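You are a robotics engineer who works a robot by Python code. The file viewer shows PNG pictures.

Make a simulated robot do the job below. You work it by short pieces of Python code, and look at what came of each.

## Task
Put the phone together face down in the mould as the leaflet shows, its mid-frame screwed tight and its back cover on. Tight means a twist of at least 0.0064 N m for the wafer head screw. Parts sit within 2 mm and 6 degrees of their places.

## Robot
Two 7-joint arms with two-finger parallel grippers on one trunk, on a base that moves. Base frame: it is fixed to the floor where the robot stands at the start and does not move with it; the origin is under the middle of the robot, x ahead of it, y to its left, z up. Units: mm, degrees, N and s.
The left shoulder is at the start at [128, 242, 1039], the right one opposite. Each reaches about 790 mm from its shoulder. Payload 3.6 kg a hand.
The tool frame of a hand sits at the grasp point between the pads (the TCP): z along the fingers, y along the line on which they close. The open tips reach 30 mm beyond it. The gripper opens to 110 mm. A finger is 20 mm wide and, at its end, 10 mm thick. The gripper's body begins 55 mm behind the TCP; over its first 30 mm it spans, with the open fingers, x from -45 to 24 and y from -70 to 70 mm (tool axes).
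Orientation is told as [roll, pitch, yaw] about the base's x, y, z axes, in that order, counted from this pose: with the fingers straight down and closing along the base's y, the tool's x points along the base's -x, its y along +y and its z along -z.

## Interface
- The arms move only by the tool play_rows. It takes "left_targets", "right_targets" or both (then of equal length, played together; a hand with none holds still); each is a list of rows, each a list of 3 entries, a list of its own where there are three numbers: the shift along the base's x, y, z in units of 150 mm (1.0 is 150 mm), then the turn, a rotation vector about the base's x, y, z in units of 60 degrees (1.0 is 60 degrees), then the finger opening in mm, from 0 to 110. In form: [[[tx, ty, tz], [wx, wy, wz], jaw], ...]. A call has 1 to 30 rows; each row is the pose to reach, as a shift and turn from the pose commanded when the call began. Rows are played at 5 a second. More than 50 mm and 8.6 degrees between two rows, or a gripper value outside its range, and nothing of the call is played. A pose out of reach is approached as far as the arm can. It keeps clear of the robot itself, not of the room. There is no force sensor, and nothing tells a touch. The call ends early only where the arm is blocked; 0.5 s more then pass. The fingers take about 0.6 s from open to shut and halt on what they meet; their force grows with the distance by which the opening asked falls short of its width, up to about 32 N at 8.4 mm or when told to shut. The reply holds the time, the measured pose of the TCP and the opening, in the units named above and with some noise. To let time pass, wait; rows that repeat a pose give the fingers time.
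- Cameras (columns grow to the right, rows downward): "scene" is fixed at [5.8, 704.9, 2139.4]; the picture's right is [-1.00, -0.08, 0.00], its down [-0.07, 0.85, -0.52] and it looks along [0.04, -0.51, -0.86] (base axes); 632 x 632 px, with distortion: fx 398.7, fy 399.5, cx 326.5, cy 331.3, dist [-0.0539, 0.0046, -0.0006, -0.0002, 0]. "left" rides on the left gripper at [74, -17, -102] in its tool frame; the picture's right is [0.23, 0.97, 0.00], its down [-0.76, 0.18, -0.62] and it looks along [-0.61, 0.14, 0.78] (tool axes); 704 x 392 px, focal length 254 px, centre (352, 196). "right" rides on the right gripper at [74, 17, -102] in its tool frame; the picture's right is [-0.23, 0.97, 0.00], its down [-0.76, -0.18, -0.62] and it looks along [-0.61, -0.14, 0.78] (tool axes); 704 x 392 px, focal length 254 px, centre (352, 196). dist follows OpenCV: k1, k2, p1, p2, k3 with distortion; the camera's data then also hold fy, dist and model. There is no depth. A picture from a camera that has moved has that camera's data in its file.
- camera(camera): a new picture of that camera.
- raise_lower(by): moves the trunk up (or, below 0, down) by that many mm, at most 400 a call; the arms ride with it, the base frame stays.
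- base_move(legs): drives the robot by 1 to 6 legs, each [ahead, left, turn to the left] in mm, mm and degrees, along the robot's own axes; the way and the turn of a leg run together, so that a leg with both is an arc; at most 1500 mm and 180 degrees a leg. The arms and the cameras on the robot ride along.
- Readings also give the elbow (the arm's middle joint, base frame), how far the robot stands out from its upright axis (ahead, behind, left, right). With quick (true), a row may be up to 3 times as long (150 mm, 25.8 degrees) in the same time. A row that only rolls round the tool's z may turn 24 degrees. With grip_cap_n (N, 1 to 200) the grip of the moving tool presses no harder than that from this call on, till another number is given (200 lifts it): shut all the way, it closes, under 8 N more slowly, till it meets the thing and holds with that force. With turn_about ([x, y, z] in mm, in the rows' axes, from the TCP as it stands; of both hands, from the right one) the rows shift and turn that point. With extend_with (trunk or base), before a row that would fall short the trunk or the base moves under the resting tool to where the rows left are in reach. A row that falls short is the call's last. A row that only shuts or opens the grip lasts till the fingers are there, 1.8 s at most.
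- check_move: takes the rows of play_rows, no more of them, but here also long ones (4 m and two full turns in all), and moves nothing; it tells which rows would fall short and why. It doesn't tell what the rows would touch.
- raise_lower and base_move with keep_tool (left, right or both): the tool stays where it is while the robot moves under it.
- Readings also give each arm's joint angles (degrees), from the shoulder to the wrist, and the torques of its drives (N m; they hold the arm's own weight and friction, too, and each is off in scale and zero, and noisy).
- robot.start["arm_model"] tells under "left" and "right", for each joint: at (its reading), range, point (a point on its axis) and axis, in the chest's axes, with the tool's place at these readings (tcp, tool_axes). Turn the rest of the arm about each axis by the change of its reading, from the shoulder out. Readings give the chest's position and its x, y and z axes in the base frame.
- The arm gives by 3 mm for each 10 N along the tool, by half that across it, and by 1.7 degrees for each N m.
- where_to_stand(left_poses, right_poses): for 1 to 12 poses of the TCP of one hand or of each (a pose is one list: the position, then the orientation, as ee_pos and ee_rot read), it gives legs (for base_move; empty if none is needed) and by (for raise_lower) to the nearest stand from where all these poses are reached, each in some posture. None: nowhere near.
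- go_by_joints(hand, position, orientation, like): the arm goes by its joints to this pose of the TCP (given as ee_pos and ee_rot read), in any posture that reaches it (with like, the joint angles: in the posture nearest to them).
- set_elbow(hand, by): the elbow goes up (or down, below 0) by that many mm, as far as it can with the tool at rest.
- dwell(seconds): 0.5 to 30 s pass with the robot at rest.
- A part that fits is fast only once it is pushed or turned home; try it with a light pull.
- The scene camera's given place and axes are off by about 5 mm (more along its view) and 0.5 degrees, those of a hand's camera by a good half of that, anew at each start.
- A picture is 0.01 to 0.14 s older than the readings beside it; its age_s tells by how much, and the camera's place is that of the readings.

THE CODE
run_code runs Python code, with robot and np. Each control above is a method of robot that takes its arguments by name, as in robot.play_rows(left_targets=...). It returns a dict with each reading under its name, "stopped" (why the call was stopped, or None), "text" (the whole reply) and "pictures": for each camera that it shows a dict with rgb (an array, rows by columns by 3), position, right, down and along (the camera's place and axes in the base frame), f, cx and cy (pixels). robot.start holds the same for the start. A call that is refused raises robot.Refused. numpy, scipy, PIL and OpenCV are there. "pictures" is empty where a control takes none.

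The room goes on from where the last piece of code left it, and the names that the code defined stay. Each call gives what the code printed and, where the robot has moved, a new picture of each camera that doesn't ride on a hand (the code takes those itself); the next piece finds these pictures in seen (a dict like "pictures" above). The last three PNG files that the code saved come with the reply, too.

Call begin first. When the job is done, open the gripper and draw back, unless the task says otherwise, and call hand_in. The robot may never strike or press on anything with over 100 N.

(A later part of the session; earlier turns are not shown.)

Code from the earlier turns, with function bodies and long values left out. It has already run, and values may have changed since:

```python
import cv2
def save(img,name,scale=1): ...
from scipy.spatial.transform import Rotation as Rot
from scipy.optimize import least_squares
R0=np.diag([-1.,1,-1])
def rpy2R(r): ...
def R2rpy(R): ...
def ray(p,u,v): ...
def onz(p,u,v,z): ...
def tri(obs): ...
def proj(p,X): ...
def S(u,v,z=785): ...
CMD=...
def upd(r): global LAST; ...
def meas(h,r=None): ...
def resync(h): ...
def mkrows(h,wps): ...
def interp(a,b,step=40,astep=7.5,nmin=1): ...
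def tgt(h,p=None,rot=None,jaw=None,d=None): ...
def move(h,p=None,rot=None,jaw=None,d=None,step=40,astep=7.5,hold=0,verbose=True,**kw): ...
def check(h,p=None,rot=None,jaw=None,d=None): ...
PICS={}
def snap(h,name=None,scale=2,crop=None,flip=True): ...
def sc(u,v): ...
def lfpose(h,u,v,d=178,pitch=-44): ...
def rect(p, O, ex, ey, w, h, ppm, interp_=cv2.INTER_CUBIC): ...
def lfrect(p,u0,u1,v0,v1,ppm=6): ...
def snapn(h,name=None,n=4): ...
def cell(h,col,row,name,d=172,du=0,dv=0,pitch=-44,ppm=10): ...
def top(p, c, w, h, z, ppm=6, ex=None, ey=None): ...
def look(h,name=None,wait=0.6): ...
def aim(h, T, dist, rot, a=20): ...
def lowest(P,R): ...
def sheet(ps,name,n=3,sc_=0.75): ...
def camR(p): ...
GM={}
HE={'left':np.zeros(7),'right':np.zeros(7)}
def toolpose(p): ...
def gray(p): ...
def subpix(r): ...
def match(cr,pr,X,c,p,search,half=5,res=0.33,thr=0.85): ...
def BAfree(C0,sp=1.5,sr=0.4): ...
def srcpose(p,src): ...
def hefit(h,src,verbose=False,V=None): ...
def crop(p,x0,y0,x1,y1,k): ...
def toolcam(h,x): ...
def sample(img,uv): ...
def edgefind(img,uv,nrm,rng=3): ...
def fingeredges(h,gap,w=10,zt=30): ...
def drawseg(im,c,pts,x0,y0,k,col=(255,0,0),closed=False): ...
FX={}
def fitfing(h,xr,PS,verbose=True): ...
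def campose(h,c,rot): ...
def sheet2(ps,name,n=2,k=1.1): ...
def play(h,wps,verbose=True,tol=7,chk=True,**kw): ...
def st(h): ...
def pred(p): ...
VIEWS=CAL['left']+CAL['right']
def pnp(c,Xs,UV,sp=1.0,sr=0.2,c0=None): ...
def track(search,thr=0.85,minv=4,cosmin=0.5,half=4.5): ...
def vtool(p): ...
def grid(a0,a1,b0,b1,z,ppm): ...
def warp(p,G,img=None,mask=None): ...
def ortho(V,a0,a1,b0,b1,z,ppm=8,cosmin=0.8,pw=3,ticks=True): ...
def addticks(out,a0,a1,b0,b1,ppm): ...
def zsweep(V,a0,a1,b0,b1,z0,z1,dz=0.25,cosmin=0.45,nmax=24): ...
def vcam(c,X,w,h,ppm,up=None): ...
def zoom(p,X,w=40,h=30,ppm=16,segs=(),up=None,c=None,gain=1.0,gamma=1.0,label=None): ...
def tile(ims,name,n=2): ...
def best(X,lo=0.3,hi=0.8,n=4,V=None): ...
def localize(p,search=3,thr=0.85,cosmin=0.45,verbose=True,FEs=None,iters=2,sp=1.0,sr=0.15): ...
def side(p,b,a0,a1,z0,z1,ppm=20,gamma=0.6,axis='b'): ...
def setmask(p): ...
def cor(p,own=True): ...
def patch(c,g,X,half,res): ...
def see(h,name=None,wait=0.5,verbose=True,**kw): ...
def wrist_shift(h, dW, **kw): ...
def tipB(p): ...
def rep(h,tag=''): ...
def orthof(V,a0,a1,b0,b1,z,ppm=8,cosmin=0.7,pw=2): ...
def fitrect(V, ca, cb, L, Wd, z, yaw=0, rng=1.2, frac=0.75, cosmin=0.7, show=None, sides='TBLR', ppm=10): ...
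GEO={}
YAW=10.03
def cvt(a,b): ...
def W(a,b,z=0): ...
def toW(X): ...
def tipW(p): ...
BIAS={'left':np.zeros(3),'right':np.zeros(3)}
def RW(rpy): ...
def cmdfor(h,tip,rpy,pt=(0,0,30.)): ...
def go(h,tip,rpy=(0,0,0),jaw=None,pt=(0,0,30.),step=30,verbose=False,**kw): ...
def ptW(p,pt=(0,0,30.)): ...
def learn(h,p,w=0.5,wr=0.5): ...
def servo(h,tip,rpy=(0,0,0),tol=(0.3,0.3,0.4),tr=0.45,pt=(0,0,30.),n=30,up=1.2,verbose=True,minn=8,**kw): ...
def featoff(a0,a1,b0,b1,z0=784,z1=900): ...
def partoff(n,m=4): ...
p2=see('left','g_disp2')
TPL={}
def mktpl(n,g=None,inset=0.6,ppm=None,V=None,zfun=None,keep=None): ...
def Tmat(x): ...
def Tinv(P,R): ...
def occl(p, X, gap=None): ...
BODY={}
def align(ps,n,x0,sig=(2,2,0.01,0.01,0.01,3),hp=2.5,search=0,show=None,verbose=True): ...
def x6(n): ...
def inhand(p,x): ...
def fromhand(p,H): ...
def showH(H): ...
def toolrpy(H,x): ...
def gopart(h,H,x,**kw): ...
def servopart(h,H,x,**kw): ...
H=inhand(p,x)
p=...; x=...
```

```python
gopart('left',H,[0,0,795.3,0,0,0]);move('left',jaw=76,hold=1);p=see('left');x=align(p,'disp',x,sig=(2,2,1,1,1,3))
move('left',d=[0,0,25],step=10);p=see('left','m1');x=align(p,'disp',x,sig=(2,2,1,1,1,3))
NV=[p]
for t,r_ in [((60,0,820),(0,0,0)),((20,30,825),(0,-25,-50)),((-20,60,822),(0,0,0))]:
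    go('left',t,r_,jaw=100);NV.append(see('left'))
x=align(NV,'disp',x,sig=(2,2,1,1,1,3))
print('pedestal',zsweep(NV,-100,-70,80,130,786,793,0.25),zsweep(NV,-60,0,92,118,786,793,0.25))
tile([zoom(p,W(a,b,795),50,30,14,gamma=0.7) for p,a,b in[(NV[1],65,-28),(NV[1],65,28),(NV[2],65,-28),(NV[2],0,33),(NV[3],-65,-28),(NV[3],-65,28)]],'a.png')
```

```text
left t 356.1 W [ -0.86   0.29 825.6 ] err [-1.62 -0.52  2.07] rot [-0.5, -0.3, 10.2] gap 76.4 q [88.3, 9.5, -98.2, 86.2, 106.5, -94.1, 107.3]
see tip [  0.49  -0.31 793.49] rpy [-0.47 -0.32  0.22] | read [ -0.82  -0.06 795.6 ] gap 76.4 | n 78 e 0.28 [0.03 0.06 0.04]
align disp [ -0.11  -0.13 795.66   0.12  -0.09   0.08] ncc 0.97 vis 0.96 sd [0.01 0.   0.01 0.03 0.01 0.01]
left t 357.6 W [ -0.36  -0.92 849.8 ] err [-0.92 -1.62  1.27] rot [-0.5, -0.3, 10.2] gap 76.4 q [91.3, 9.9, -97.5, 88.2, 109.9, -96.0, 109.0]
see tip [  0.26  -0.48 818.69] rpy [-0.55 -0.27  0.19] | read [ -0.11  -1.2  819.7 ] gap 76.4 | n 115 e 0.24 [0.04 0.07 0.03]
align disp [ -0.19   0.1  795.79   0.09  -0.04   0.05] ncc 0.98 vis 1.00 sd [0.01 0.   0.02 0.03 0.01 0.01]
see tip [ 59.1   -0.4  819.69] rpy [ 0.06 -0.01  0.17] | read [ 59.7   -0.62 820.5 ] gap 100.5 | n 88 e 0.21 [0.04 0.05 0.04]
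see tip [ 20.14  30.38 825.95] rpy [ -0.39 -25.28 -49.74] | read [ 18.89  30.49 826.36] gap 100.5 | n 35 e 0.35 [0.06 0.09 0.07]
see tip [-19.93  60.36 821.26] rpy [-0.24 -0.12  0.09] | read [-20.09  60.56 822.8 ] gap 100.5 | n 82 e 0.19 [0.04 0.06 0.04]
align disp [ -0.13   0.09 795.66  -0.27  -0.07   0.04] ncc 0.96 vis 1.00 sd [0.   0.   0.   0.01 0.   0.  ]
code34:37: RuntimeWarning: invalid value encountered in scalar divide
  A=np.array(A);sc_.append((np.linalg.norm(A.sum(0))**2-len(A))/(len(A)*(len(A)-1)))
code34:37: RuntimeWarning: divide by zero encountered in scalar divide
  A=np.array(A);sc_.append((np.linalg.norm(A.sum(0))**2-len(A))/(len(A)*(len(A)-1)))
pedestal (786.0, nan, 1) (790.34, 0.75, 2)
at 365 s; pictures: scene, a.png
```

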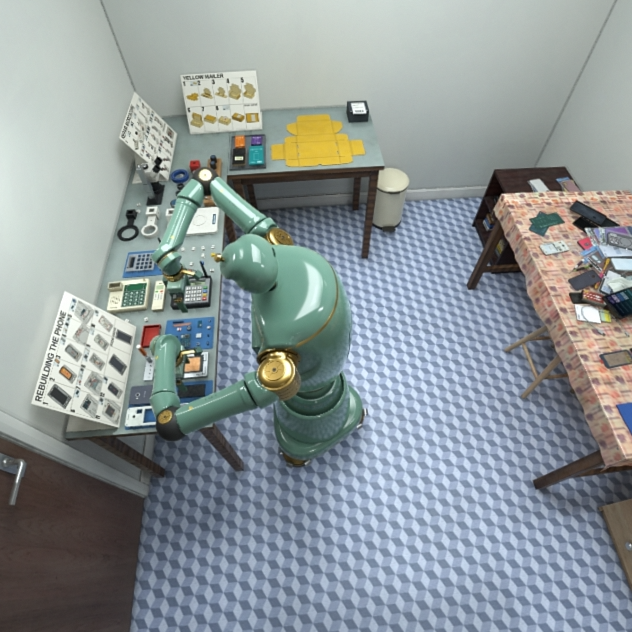

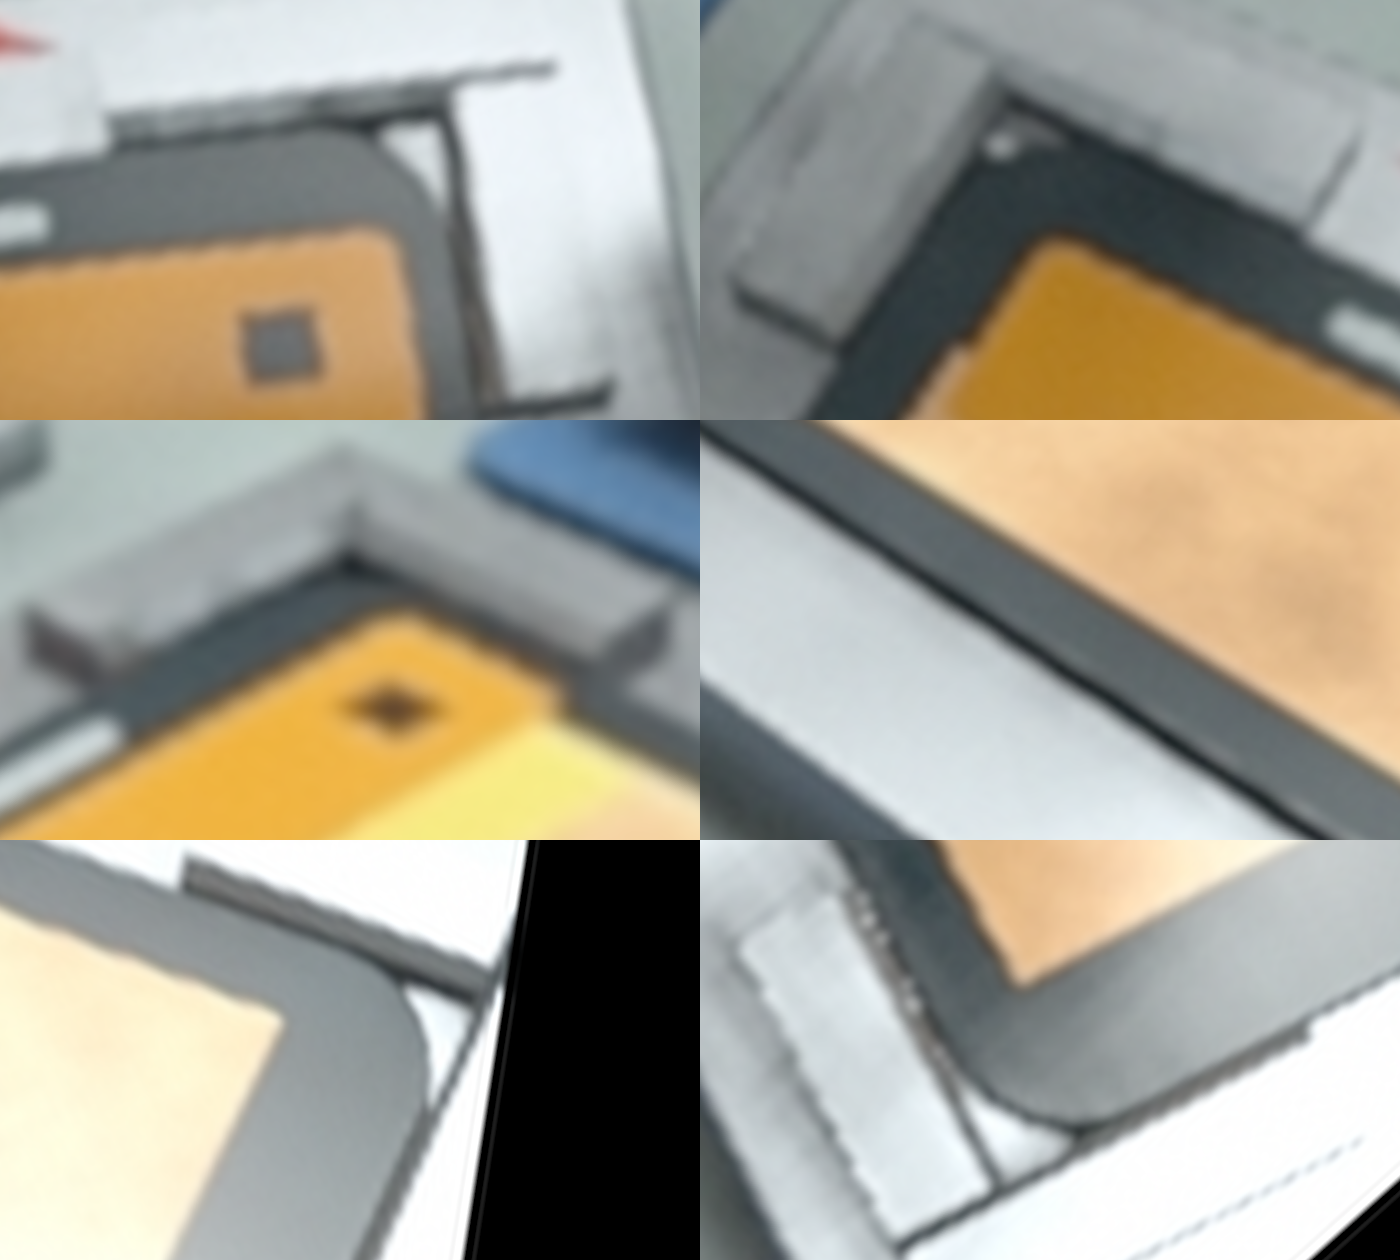

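```python
print(featoff(-77,77,-40,40))
def touch(h,ab,z0,depth=2.5,rpy=(0,0,0),pt=(0,0,30.),jaw=None,lift=6,tol=(0.8,0.8,0.8),verbose=True):
    go(h,(*ab,z0+lift),rpy,pt=pt,jaw=jaw)
    servo(h,np.array([*ab,z0+2.0]),rpy,pt=pt,tol=tol,verbose=False)
    go(h,(*ab,z0-depth),rpy,pt=pt,step=1.5);p=see(h,verbose=False);w=ptW(p,pt)
    if verbose: print('touch',w,'rpy',tipW(p)[1],'aim',z0-depth,'n',p['loc'][0],'e %.2f'%p['loc'][1])
    go(h,(*ab,z0+lift),rpy,pt=pt,step=5)
    return w,p
go('left',(-33,105,815),jaw=0)
touch('left',(-33,105),789.5)
go('left',(0,0,815),step=20)
touch('left',(0,0),795.5,3.5)
touch('left',(40,0),795.5,3.5)
touch('left',(-40,0),795.5,3.5)
go('left',(0,0,820));p=see('left');x=align(p,'disp',x,sig=(2,2,1,1,1,3))
```

```text
46
touch [-32.66 105.21 788.83] rpy [-0.01 -0.06  0.02] aim 787.0 n 44 e 0.16
touch [ -0.29   0.33 794.81] rpy [-0.03 -0.21  0.03] aim 792.0 n 74 e 0.26
touch [ 40.43   0.39 794.82] rpy [-0.03 -0.28  0.  ] aim 792.0 n 84 e 0.22
touch [-40.76  -0.14 794.69] rpy [-0.02 -0.09  0.01] aim 792.0 n 67 e 0.23
see tip [ -0.68   0.79 818.49] rpy [-0.04 -0.04 -0.  ] | read [ -1.11   0.03 820.3 ] gap 0.2 | n 118 e 0.20 [0.04 0.06 0.03]
align disp [ -0.21   0.04 795.65   0.32  -0.28  -0.1 ] ncc 0.97 vis 0.65 sd [0.01 0.01 0.02 0.08 0.03 0.01]
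at 390 s; pictures: scene
```

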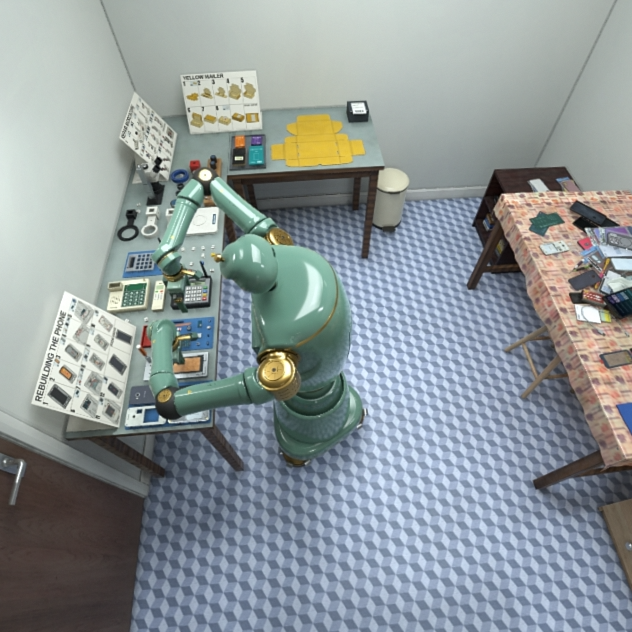

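```python
for h in HE: HE[h][3:6]=FX[h][3:6]+GM[h][1].T@np.array([0,0,-0.13])
BIAS['left'][2]+=0.87
GEO['chas'][5]=790.9;mktpl('chas',inset=4)
def pick(h,n,tip,rpy,opn,cap=15,tol=(0.4,0.4,0.3),tr=0.45,hover=7,lift=6,sig=(2,2,1,1,1,3),off=True,tolh=(0.6,0.6,0.8)):
    tip=np.array(tip,float)
    go(h,tip+[0,0,30],rpy,jaw=opn)
    servo(h,tip+[0,0,hover],rpy,tol=tolh,tr=0.6)
    p=servo(h,tip,rpy,tol=tol,tr=tr);PICS['g_'+n+'0']=p
    if off: partoff(n)
    move(h,jaw=0,grip_cap_n=cap,hold=3,verbose=False)
    p1=see(h,'g_'+n+'1')
    x=align(p1,n,x6(n),sig=sig);H=inhand(p1,x);showH(H)
    move(h,d=[0,0,lift],step=2,verbose=False)
    p2=see(h,'g_'+n+'2')
    x,im=align(p2,n,fromhand(p2,H),sig=sig,show=min(24,600/max(GEO[n][2],GEO[n][3]*1.0)));H=inhand(p2,x);showH(H)
    save(im,'b.png');save(p2['rgb'][:260],'a.png',2)
    return H
g=GEO['chas']
go('left',(g[0],g[1],830))
H=pick('left','chas',(g[0],g[1],790.0),(0,0,g[4]),76,tr=0.35)
```

```text
servo left tries 3 ok True at [-32.73 188.82 797.71] err [0.23 0.2  0.71] rot [-0.02  0.08 -0.06] gap 76.0 n 36 sd [0.04 0.05 0.12]
servo left tries 7 ok True at [-32.68 188.84 790.11] err [0.28 0.22 0.11] rot [-0.16  0.1  -0.08] gap 76.0 n 31 sd [0.04 0.04 0.12]
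see tip [-33.65 188.38 790.1 ] rpy [-0.22 -0.05  0.24] | read [-33.34 188.32 789.8 ] gap 69.4 | n None None None
align chas [-33.74 188.36 791.06   0.01  -0.24   0.34] ncc 0.91 vis 0.96 sd [0.01 0.   0.01 0.02 0.01 0.  ]
in hand [ 0.1  -0.02 -0.96] [ 0.24 -0.2   0.09]
see tip [-32.65 189.25 795.99] rpy [-0.07 -0.23  0.19] | read [-32.38 190.04 795.8 ] gap 69.4 | n None None None
align chas [-32.75 189.23 796.95   0.16  -0.42   0.29] ncc 0.91 vis 0.96 sd [0.01 0.   0.01 0.02 0.01 0.  ]
in hand [ 0.1  -0.02 -0.96] [ 0.24 -0.2   0.09]
at 408 s; pictures: scene, b.png, a.png
```

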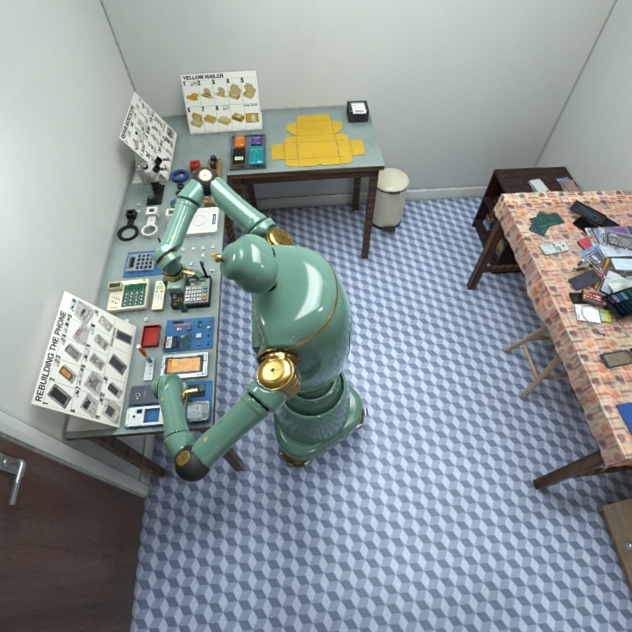

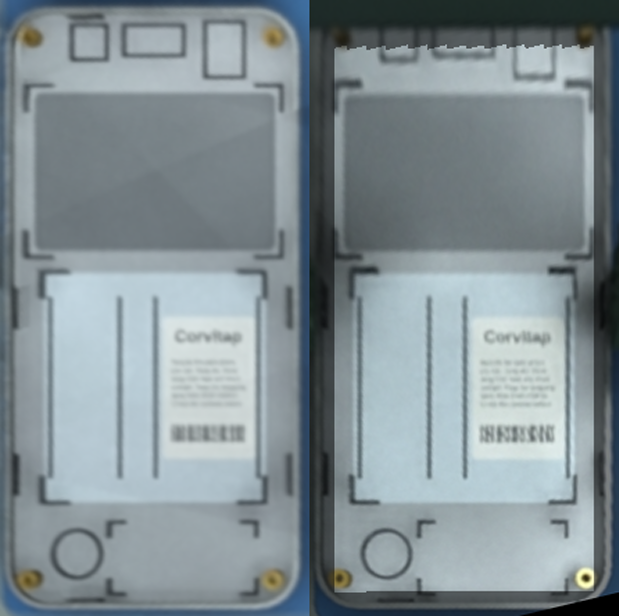

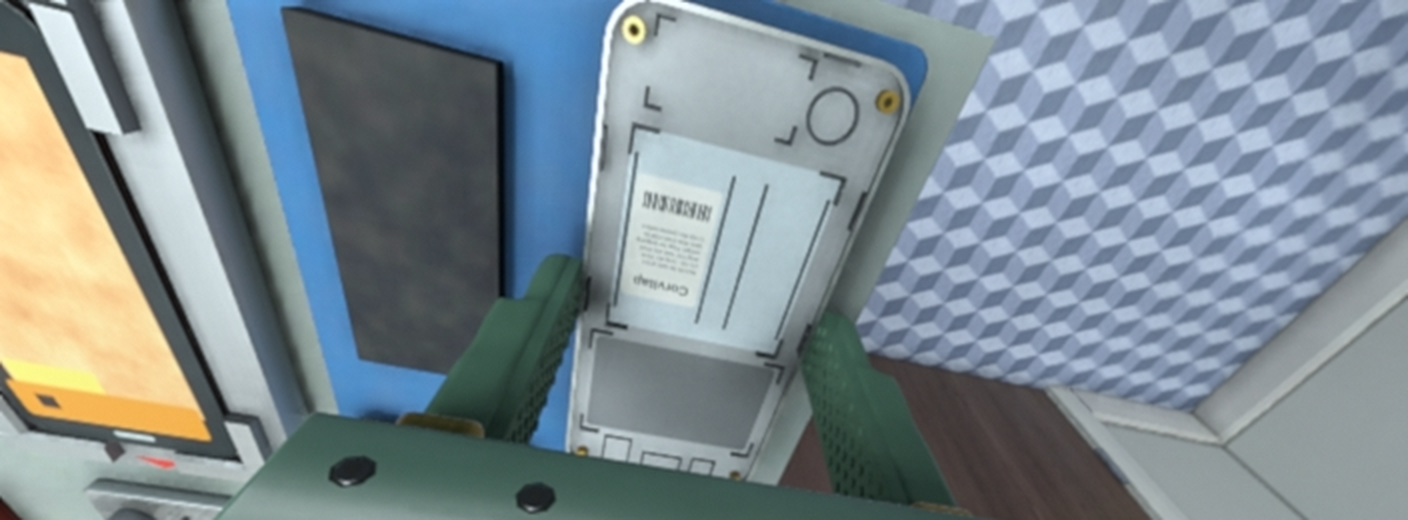

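```python
move('left',d=[0,0,15],verbose=False)
gopart('left',H,[0,0,815,0,0,0],step=20)
p=servopart('left',H,[0,0,801.5,0,0,0],tol=(0.35,0.35,0.6),tr=0.3)
x=align(p,'chas',fromhand(p,H),sig=(2,2,1,1,1,3));H=inhand(p,x);showH(H)
p=servopart('left',H,[0,0,799.3,0,0,0],tol=(0.3,0.3,0.6),tr=0.3)
x=align(p,'chas',fromhand(p,H),sig=(2,2,1,1,1,3));H=inhand(p,x);showH(H)
for z in [798,796.8,795.8]:
    gopart('left',H,[0,0,z,0,0,0],step=1);p=see('left',verbose=False)
    x=align(p,'chas',fromhand(p,H),sig=(2,2,1,1,1,3));print('  ',z,tipW(p))
save(p['rgb'][:260],'a.png',2)
```

```text
servo left tries 2 ok True at [  0.31  -0.3  801.25] err [ 0.31 -0.3  -0.25] rot [-0.22 -0.2   0.29] gap 69.4 n 47 sd [0.05 0.1  0.11]
align chas [  0.31  -0.3  801.25  -0.26  -0.16   0.29] ncc 0.91 vis 0.96 sd [0.   0.   0.01 0.02 0.01 0.  ]
in hand [ 0.1  -0.02 -0.96] [ 0.24 -0.2   0.09]
servo left tries 2 ok True at [ -0.2    0.17 799.29] err [-0.2   0.17 -0.01] rot [-0.23 -0.17  0.3 ] gap 69.4 n 45 sd [0.05 0.09 0.1 ]
align chas [ -0.2    0.17 799.29  -0.25  -0.12   0.3 ] ncc 0.91 vis 0.96 sd [0.   0.   0.01 0.02 0.01 0.  ]
in hand [ 0.1  -0.02 -0.96] [ 0.24 -0.2   0.09]
align chas [ -0.19  -0.01 797.9   -0.25  -0.15   0.29] ncc 0.90 vis 0.96 sd [0.   0.   0.01 0.02 0.01 0.  ]
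   798 (array([ -0.09,  -0.  , 796.95]), array([-0.49,  0.04,  0.2 ]))
align chas [ -0.06   0.   797.05  -0.18  -0.12   0.28] ncc 0.90 vis 0.96 sd [0.   0.   0.01 0.02 0.01 0.  ]
   796.8 (array([  0.03,   0.02, 796.09]), array([-0.42,  0.08,  0.18]))
align chas [ -0.14   0.02 796.94  -0.13  -0.07   0.27] ncc 0.90 vis 0.96 sd [0.   0.   0.01 0.02 0.01 0.  ]
   795.8 (array([ -0.04,   0.05, 795.96]), array([-0.34,  0.05,  0.18]))
at 419 s; pictures: scene, a.png
```

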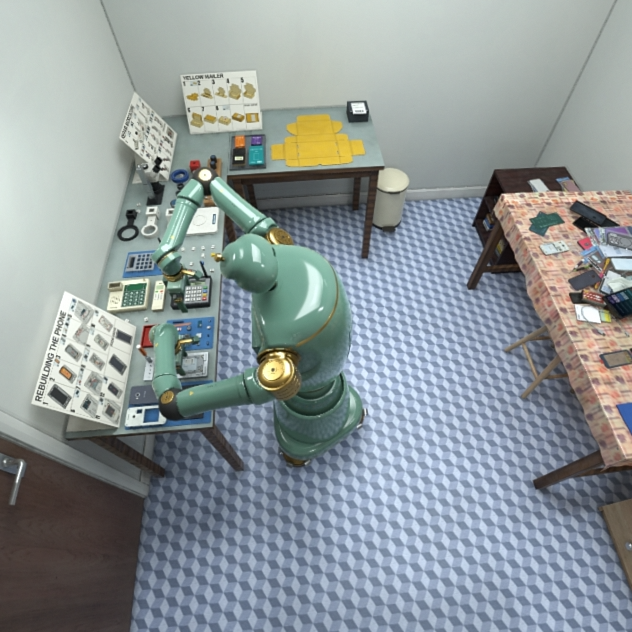

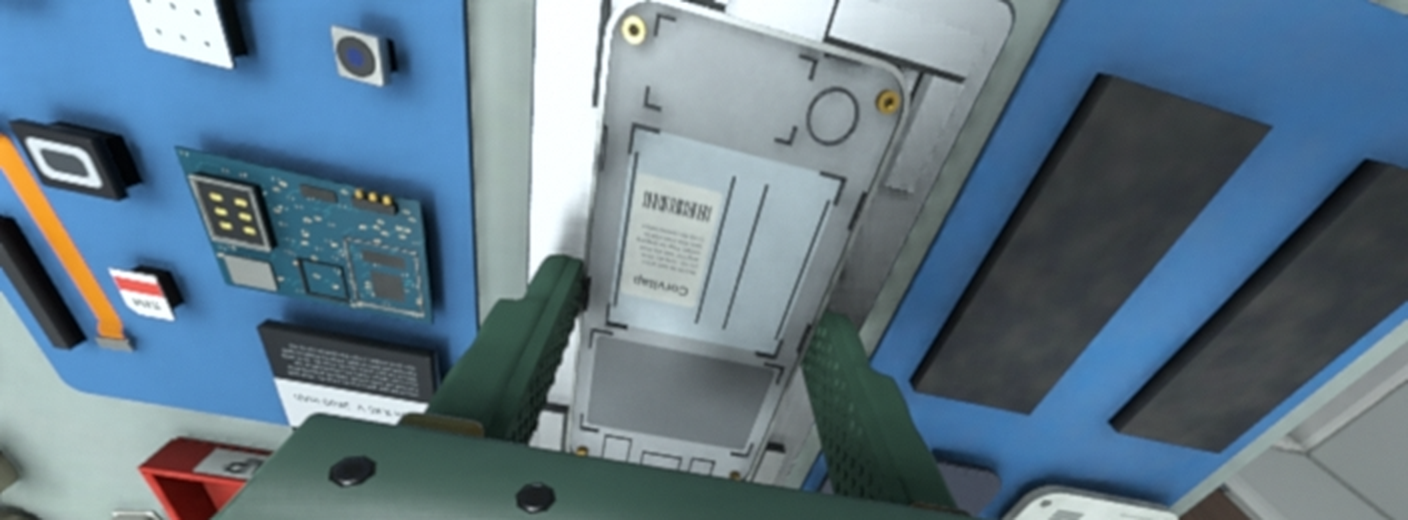

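```python
gopart('left',H,[0,0,796.6,0,0,0]);move('left',jaw=77,hold=1,verbose=False);p=see('left');x=align(p,'chas',x,sig=(2,2,1,1,1,3))
move('left',d=[0,0,20],step=10,verbose=False);move('left',jaw=0,verbose=False)
touch('left',(30,0),796.8,6)
touch('left',(-20,-12),796.8,6)
go('left',(0,0,830),jaw=100);p=see('left');x=align(p,'chas',x,sig=(2,2,1,1,1,3))
NV=[p]
for t,r_ in [((70,0,820),(0,0,0)),((110,-10,830),(0,10,0))][:1]+[((30,20,825),(0,-25,-50)),((-30,0,820),(0,0,0)),((30,0,820),(0,0,0)),((20,-10,820),(0,0,-60))]:
    go('left',t,r_,jaw=110);NV.append(see('left'))
x=align(NV,'chas',x,sig=(2,2,1,1,1,3))
go('left',(0,150,950),(0,0,-20))
save(NV[1]['rgb'][:260],'a.png',2)
```

```text
see tip [ -0.16  -0.02 796.17] rpy [-0.51  0.04  0.13] | read [ -0.08   0.95 796.2 ] gap 76.6 | n 45 e 0.37 [0.05 0.1  0.1 ]
align chas [ -0.09   0.08 797.01  -0.03  -0.01   0.23] ncc 0.90 vis 0.96 sd [0.   0.   0.01 0.02 0.01 0.  ]
touch [ 30.29   0.07 796.79] rpy [-0.07 -0.24  0.11] aim 790.8 n 63 e 0.24
STOPPED/ERR None [-0.64  1.2   6.95]
time: 433.4
left_ee_pos: [578.9, 71.6, 826.8]
left_ee_rot: [0.0, -0.4, 10.2]
left_finger_gap: 0.0
left_joint angles: [88.3, 8.0, -98.8, 88.8, 106.3, -95.0, 111.8]
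left_joint torques: [12.45, -0.82, 3.41, 1.03, 0.78, 0.48, 0.05]
left_elbow: [468.5, 332.3, 1078.0]
right_ee_pos: [583.1, -100.5, 999.6]
right_ee_rot: [0.1, -0.1, 10.0]
right_finger_gap: 109.8
right_joint angles: [136.7, 41.5, -125.0, 120.4, -94.5, 82.6, -136.6]
right_joint torques: [17.91, -2.82, 4.05, -3.47, -0.12, 0.06, 0.01]
right_elbow: [495.8, -359.8, 1281.3]
left joints allow a turn about the tool's z of: [290.0, -60.0]
trunk travel left (down, up): [-262.0, 501.0]
robot x, y, heading: [130.0, 11.2, 10.2]
stands out: [509.0, 296.0, 316.0, 505.0]
chest position: [192.4, 22.0, 1149.7]
chest axes: [[0.9683, 0.1705, -0.1825], [-0.1734, 0.9849, -0.0001], [0.1797, 0.0317, 0.9832]]
Traceback (most recent call last):
  File "code51", line 6, in touch
    go(h,(*ab,z0-depth),rpy,pt=pt,step=1.5);p=see(h,verbose=False);w=ptW(p,pt)
    ~~^^^^^^^^^^^^^^^^^^^^^^^^^^^^^^^^^^^^^
  File "code45", line 8, in go
    P,R=cmdfor(h,tip,rpy,pt);return move(h,p=P,rot=R,jaw=jaw,step=step,verbose=verbose,**kw)
                                    ~~~~^^^^^^^^^^^^^^^^^^^^^^^^^^^^^^^^^^^^^^^^^^^^^^^^^^^^
  File "code3", line 47, in move
    return play(h,w,verbose,**kw)
  File "code31", line 16, in play
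    print('STOPPED/ERR',r['stopped'],p-CMD[h][0]);print(r['text']);resync(h);raise RuntimeError('stopped')
                                                                             ^^^^^^^^^^^^^^^^^^^^^^^^^^^^^
RuntimeError: stopped
at 433 s; pictures: scene
```

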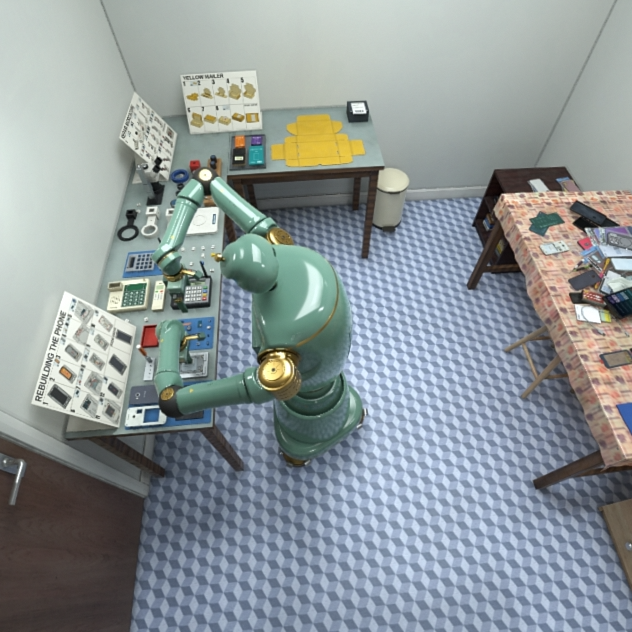

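```python
P_,R_=cmdfor('left',(-20,-12,790.8),(0,0,0));print(P_-meas('left')[0]);CMD['left'][0]=P_;CMD['left'][1]=R_
def play(h,wps,verbose=True,tol=7,chk=True,**kw):
    r=None
    for i in range(0,len(wps),30):
        w=wps[i:i+30];rows=mkrows(h,w)
        if chk:
            t=robot.check_move(**{h+'_targets':rows})['text']
            if 'every row is in reach' not in t: print(t);raise RuntimeError('reach')
        r=upd(robot.play_rows(**{h+'_targets':rows},**kw))
        CMD[h]=[np.array(w[-1][0],float),w[-1][1],w[-1][2]]
        extra=r['text'].split('time:')[0].strip()
        if extra: print('NOTE',extra)
        p,R=meas(h)
        if r['stopped'] or np.linalg.norm(p-CMD[h][0])>tol:
            print('STOPPED/ERR',r['stopped'],p-CMD[h][0]);print(r['text'])
            if r['stopped']: resync(h)
            raise RuntimeError('stopped')
    if verbose: st(h)
    return r
def touch(h,ab,z0,depth=2.5,rpy=(0,0,0),pt=(0,0,30.),jaw=None,lift=6,tol=(0.8,0.8,0.8),verbose=True):
    go(h,(*ab,z0+lift),rpy,pt=pt,jaw=jaw)
    servo(h,np.array([*ab,z0+2.0]),rpy,pt=pt,tol=tol,verbose=False)
    go(h,(*ab,z0-depth),rpy,pt=pt,step=1.5,tol=depth+7);p=see(h,verbose=False);w=ptW(p,pt)
    if verbose: print('touch',w,'rpy',tipW(p)[1],'aim',z0-depth,'n',p['loc'][0],'e %.2f'%p['loc'][1])
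    go(h,(*ab,z0+lift),rpy,pt=pt,step=5)
    return w,p
p=see('left')
go('left',(-20,-12,805),step=5)
go('left',(0,0,830),jaw=100);p=see('left');x=align(p,'chas',x,sig=(2,2,1,1,1,3))
NV=[p]
for t,r_ in [((70,0,820),(0,0,0)),((30,20,825),(0,-25,-50)),((-30,0,820),(0,0,0)),((30,0,820),(0,0,0)),((20,-10,820),(0,0,-60))]:
    go('left',t,r_,jaw=110);NV.append(see('left'))
x=align(NV,'chas',x,sig=(2,2,1,1,1,3))
go('left',(0,150,950),(0,0,-20))
save(NV[1]['rgb'][:260],'a.png',2)
```

```text
[ 0.64 -1.2  -6.95]
see tip [-19.29 -11.66 796.45] rpy [-0.21 -0.23  0.11] | read [-19.95 -10.62 796.8 ] gap 0.0 | n 47 e 0.27 [0.12 0.08 0.24]
see tip [ -0.78  -0.09 831.21] rpy [-0.1   0.01  0.1 ] | read [ -1.53  -0.66 831.9 ] gap 99.4 | n 55 e 0.22 [0.08 0.08 0.11]
align chas [ -0.11  -0.09 797.05  -0.1    0.02   0.11] ncc 0.92 vis 1.00 sd [0.01 0.   0.01 0.02 0.01 0.  ]
see tip [ 69.84  -2.39 818.92] rpy [-0.05  0.09  0.14] | read [ 69.75  -2.96 818.3 ] gap 109.5 | n 51 e 0.13 [0.06 0.06 0.06]
see tip [ 29.33  19.46 825.09] rpy [ -0.11 -25.38 -49.96] | read [ 28.36  19.63 825.08] gap 109.5 | n 31 e 0.21 [0.07 0.11 0.07]
see tip [-29.95   0.51 820.65] rpy [ 0.   -0.06  0.03] | read [-30.78   0.55 820.  ] gap 109.5 | n 47 e 0.26 [0.08 0.12 0.15]
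see tip [ 29.24  -0.53 820.15] rpy [-0.02 -0.02  0.04] | read [ 29.14  -1.47 821.5 ] gap 109.5 | n 52 e 0.31 [0.06 0.09 0.09]
see tip [ 19.65 -10.   819.96] rpy [ -0.29  -0.44 -59.93] | read [ 19.32 -10.42 819.9 ] gap 109.5 | n 34 e 0.15 [0.08 0.1  0.09]
align chas [ -0.22  -0.21 797.31   0.01   0.08   0.09] ncc 0.90 vis 1.00 sd [0.   0.   0.   0.01 0.   0.  ]
at 449 s; pictures: scene, a.png
```

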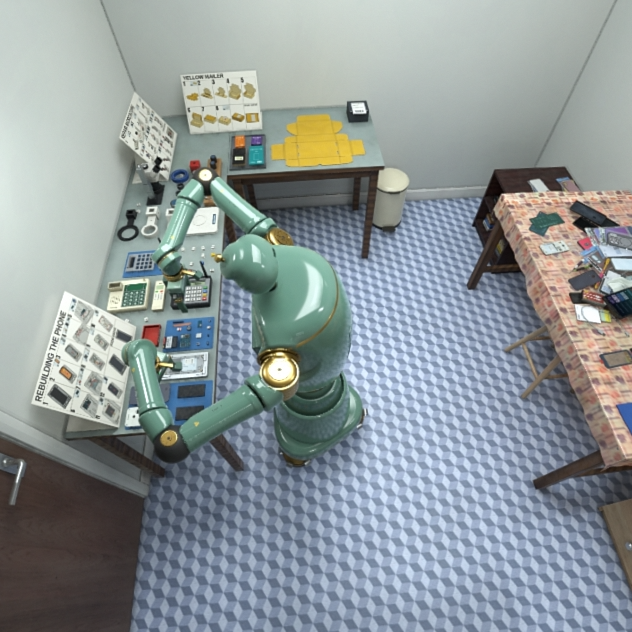

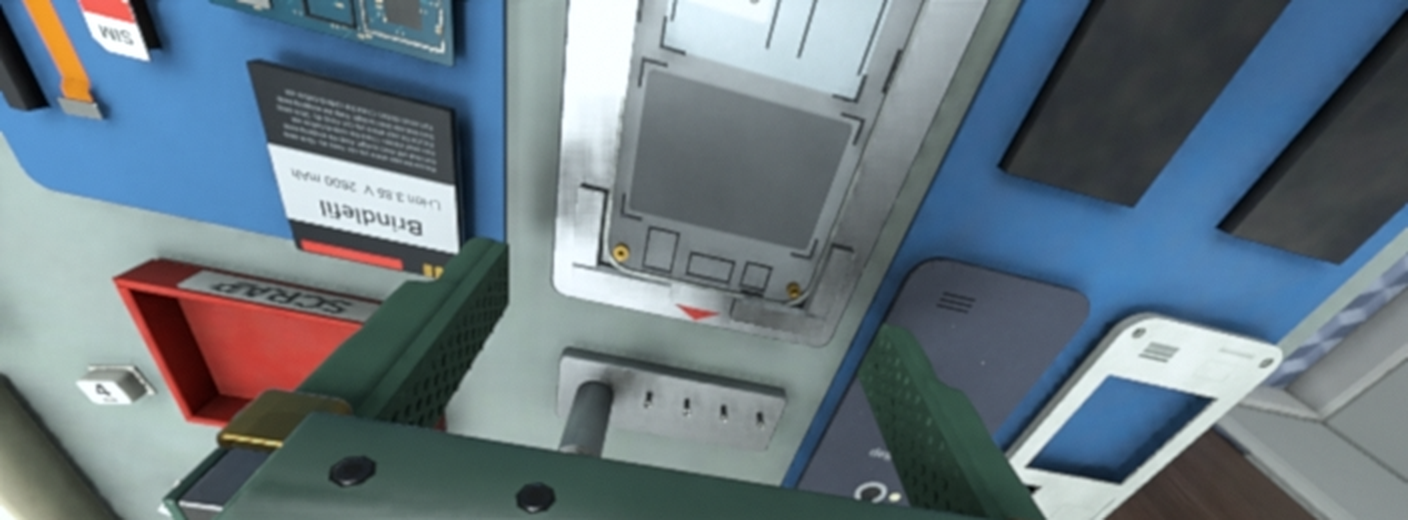

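```python
c=toolcam('right',HE['right'])
for uv in [(492,505),(340,532),(1072,420),(1183,537),(262,652),(1180,565),(275,662)]:
    o,d=ray(c,uv[0]/2,uv[1]/2);print(uv,'x=24:',o+d*(24-o[0])/d[0],'z=-55',o+d*(-55-o[2])/d[2])
move('left',p=W(-20,260,1000),rot=[0,0,-10])
print(toW([729.75,81.21,909.58]))
go('right',(-40,-80,900),jaw=110)
NR=[]
for t,r_ in [((-60,-60,830),(0,0,0)),((-50,0,815),(0,0,0)),((-10,10,818),(0,0,0)),((30,-10,818),(0,0,0)),((55,15,825),(0,5,0)),((55,-20,850),(0,15,0)),((30,0,825),(0,0,25)),((-20,0,825),(0,-20,20)),((20,20,825),(0,0,-45)),((0,-20,825),(0,0,-90)),((-50,-10,820),(0,0,-90)),((-30,-70,825),(0,0,-45)),((20,-70,820),(0,0,0))]:
    go('right',t,r_);p=see('right');NR.append(p)
go('right',(0,-80,860))
sheet2(NR,'a.png')
```

```text
(492, 505) x=24: [ 24.   -27.22 -55.64] z=-55 [ 23.33 -27.79 -55.  ]
(340, 532) x=24: [ 24.   -53.04 -56.25] z=-55 [ 22.68 -54.85 -55.  ]
(1072, 420) x=24: [ 24.    53.19 -56.83] z=-55 [ 22.03  54.53 -55.  ]
(1183, 537) x=24: [ 24.    54.1  -74.47] z=-55 [ -9.02  77.2  -55.  ]
(262, 652) x=24: [ 24.   -52.56 -74.72] z=-55 [ -9.7  -98.18 -55.  ]
(1180, 565) x=24: [ 24.    51.97 -77.28] z=-55 [-17.59  79.38 -55.  ]
(275, 662) x=24: [ 24.   -49.41 -76.26] z=-55 [-14.29 -98.91 -55.  ]
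left t 449.8 W [-19.54 259.3  999.3 ] err [ 0.58 -0.61 -0.7 ] rot [0.0, -0.5, -10.0] gap 109.5 q [107.2, 56.3, -89.5, 115.5, 133.6, -114.4, 77.3]
[130.06 -27.43 909.58]
see tip [-59.68 -61.77 830.53] rpy [-0.07 -0.06  0.09] | read [-58.93 -62.76 831.  ] gap 109.8 | n 52 e 0.16 [0.07 0.08 0.14]
see tip [-48.95  -1.21 814.24] rpy [-0.04 -0.14  0.12] | read [-48.08  -1.47 814.6 ] gap 109.8 | n 44 e 0.25 [0.06 0.13 0.12]
see tip [ -8.65  10.47 817.08] rpy [-0.07 -0.12  0.1 ] | read [ -7.73  10.18 817.8 ] gap 109.8 | n 68 e 0.24 [0.04 0.08 0.05]
see tip [ 32.34  -9.53 816.01] rpy [-0.11 -0.07  0.07] | read [ 32.69  -9.86 815.3 ] gap 109.8 | n 75 e 0.28 [0.04 0.07 0.04]
see tip [ 56.86  15.55 823.17] rpy [0.25 4.87 0.02] | read [ 57.15  15.33 823.21] gap 109.8 | n 79 e 0.24 [0.04 0.07 0.04]
see tip [ 56.02 -20.19 849.18] rpy [ 0.1  14.84  0.03] | read [ 56.42 -19.47 849.  ] gap 109.8 | n 92 e 0.17 [0.06 0.08 0.04]
see tip [ 30.87   0.89 824.44] rpy [ 0.35  0.12 24.94] | read [ 30.72  -0.   825.1 ] gap 109.8 | n 71 e 0.23 [0.06 0.06 0.07]
see tip [-19.19   0.74 823.52] rpy [ -0.06 -19.77  20.13] | read [-19.35   0.78 823.69] gap 109.8 | n 52 e 0.26 [0.12 0.1  0.18]
see tip [ 20.57  19.9  823.84] rpy [  0.2    0.03 -44.86] | read [ 20.1   19.88 823.2 ] gap 109.8 | n 28 e 0.17 [0.1  0.08 0.1 ]
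see tip [  1.03 -19.09 824.16] rpy [  0.24   0.11 -90.12] | read [  0.81 -20.66 824.4 ] gap 109.8 | n 20 e 0.21 [0.17 0.1  0.2 ]
see tip [-47.42 -10.14 819.16] rpy [  0.35   0.13 -90.05] | read [-47.73  -9.68 819.5 ] gap 109.8 | n 13 e 0.20 [0.16 0.09 0.23]
see tip [-28.15 -69.27 824.03] rpy [  0.29  -0.04 -45.15] | read [-28.29 -69.24 824.6 ] gap 109.8 | n 45 e 0.18 [0.09 0.11 0.12]
see tip [ 21.41 -70.16 818.97] rpy [ 0.16  0.09 -0.24] | read [ 21.65 -70.41 819.1 ] gap 109.8 | n 92 e 0.14 [0.04 0.04 0.07]
at 475 s; pictures: scene, a.png
```

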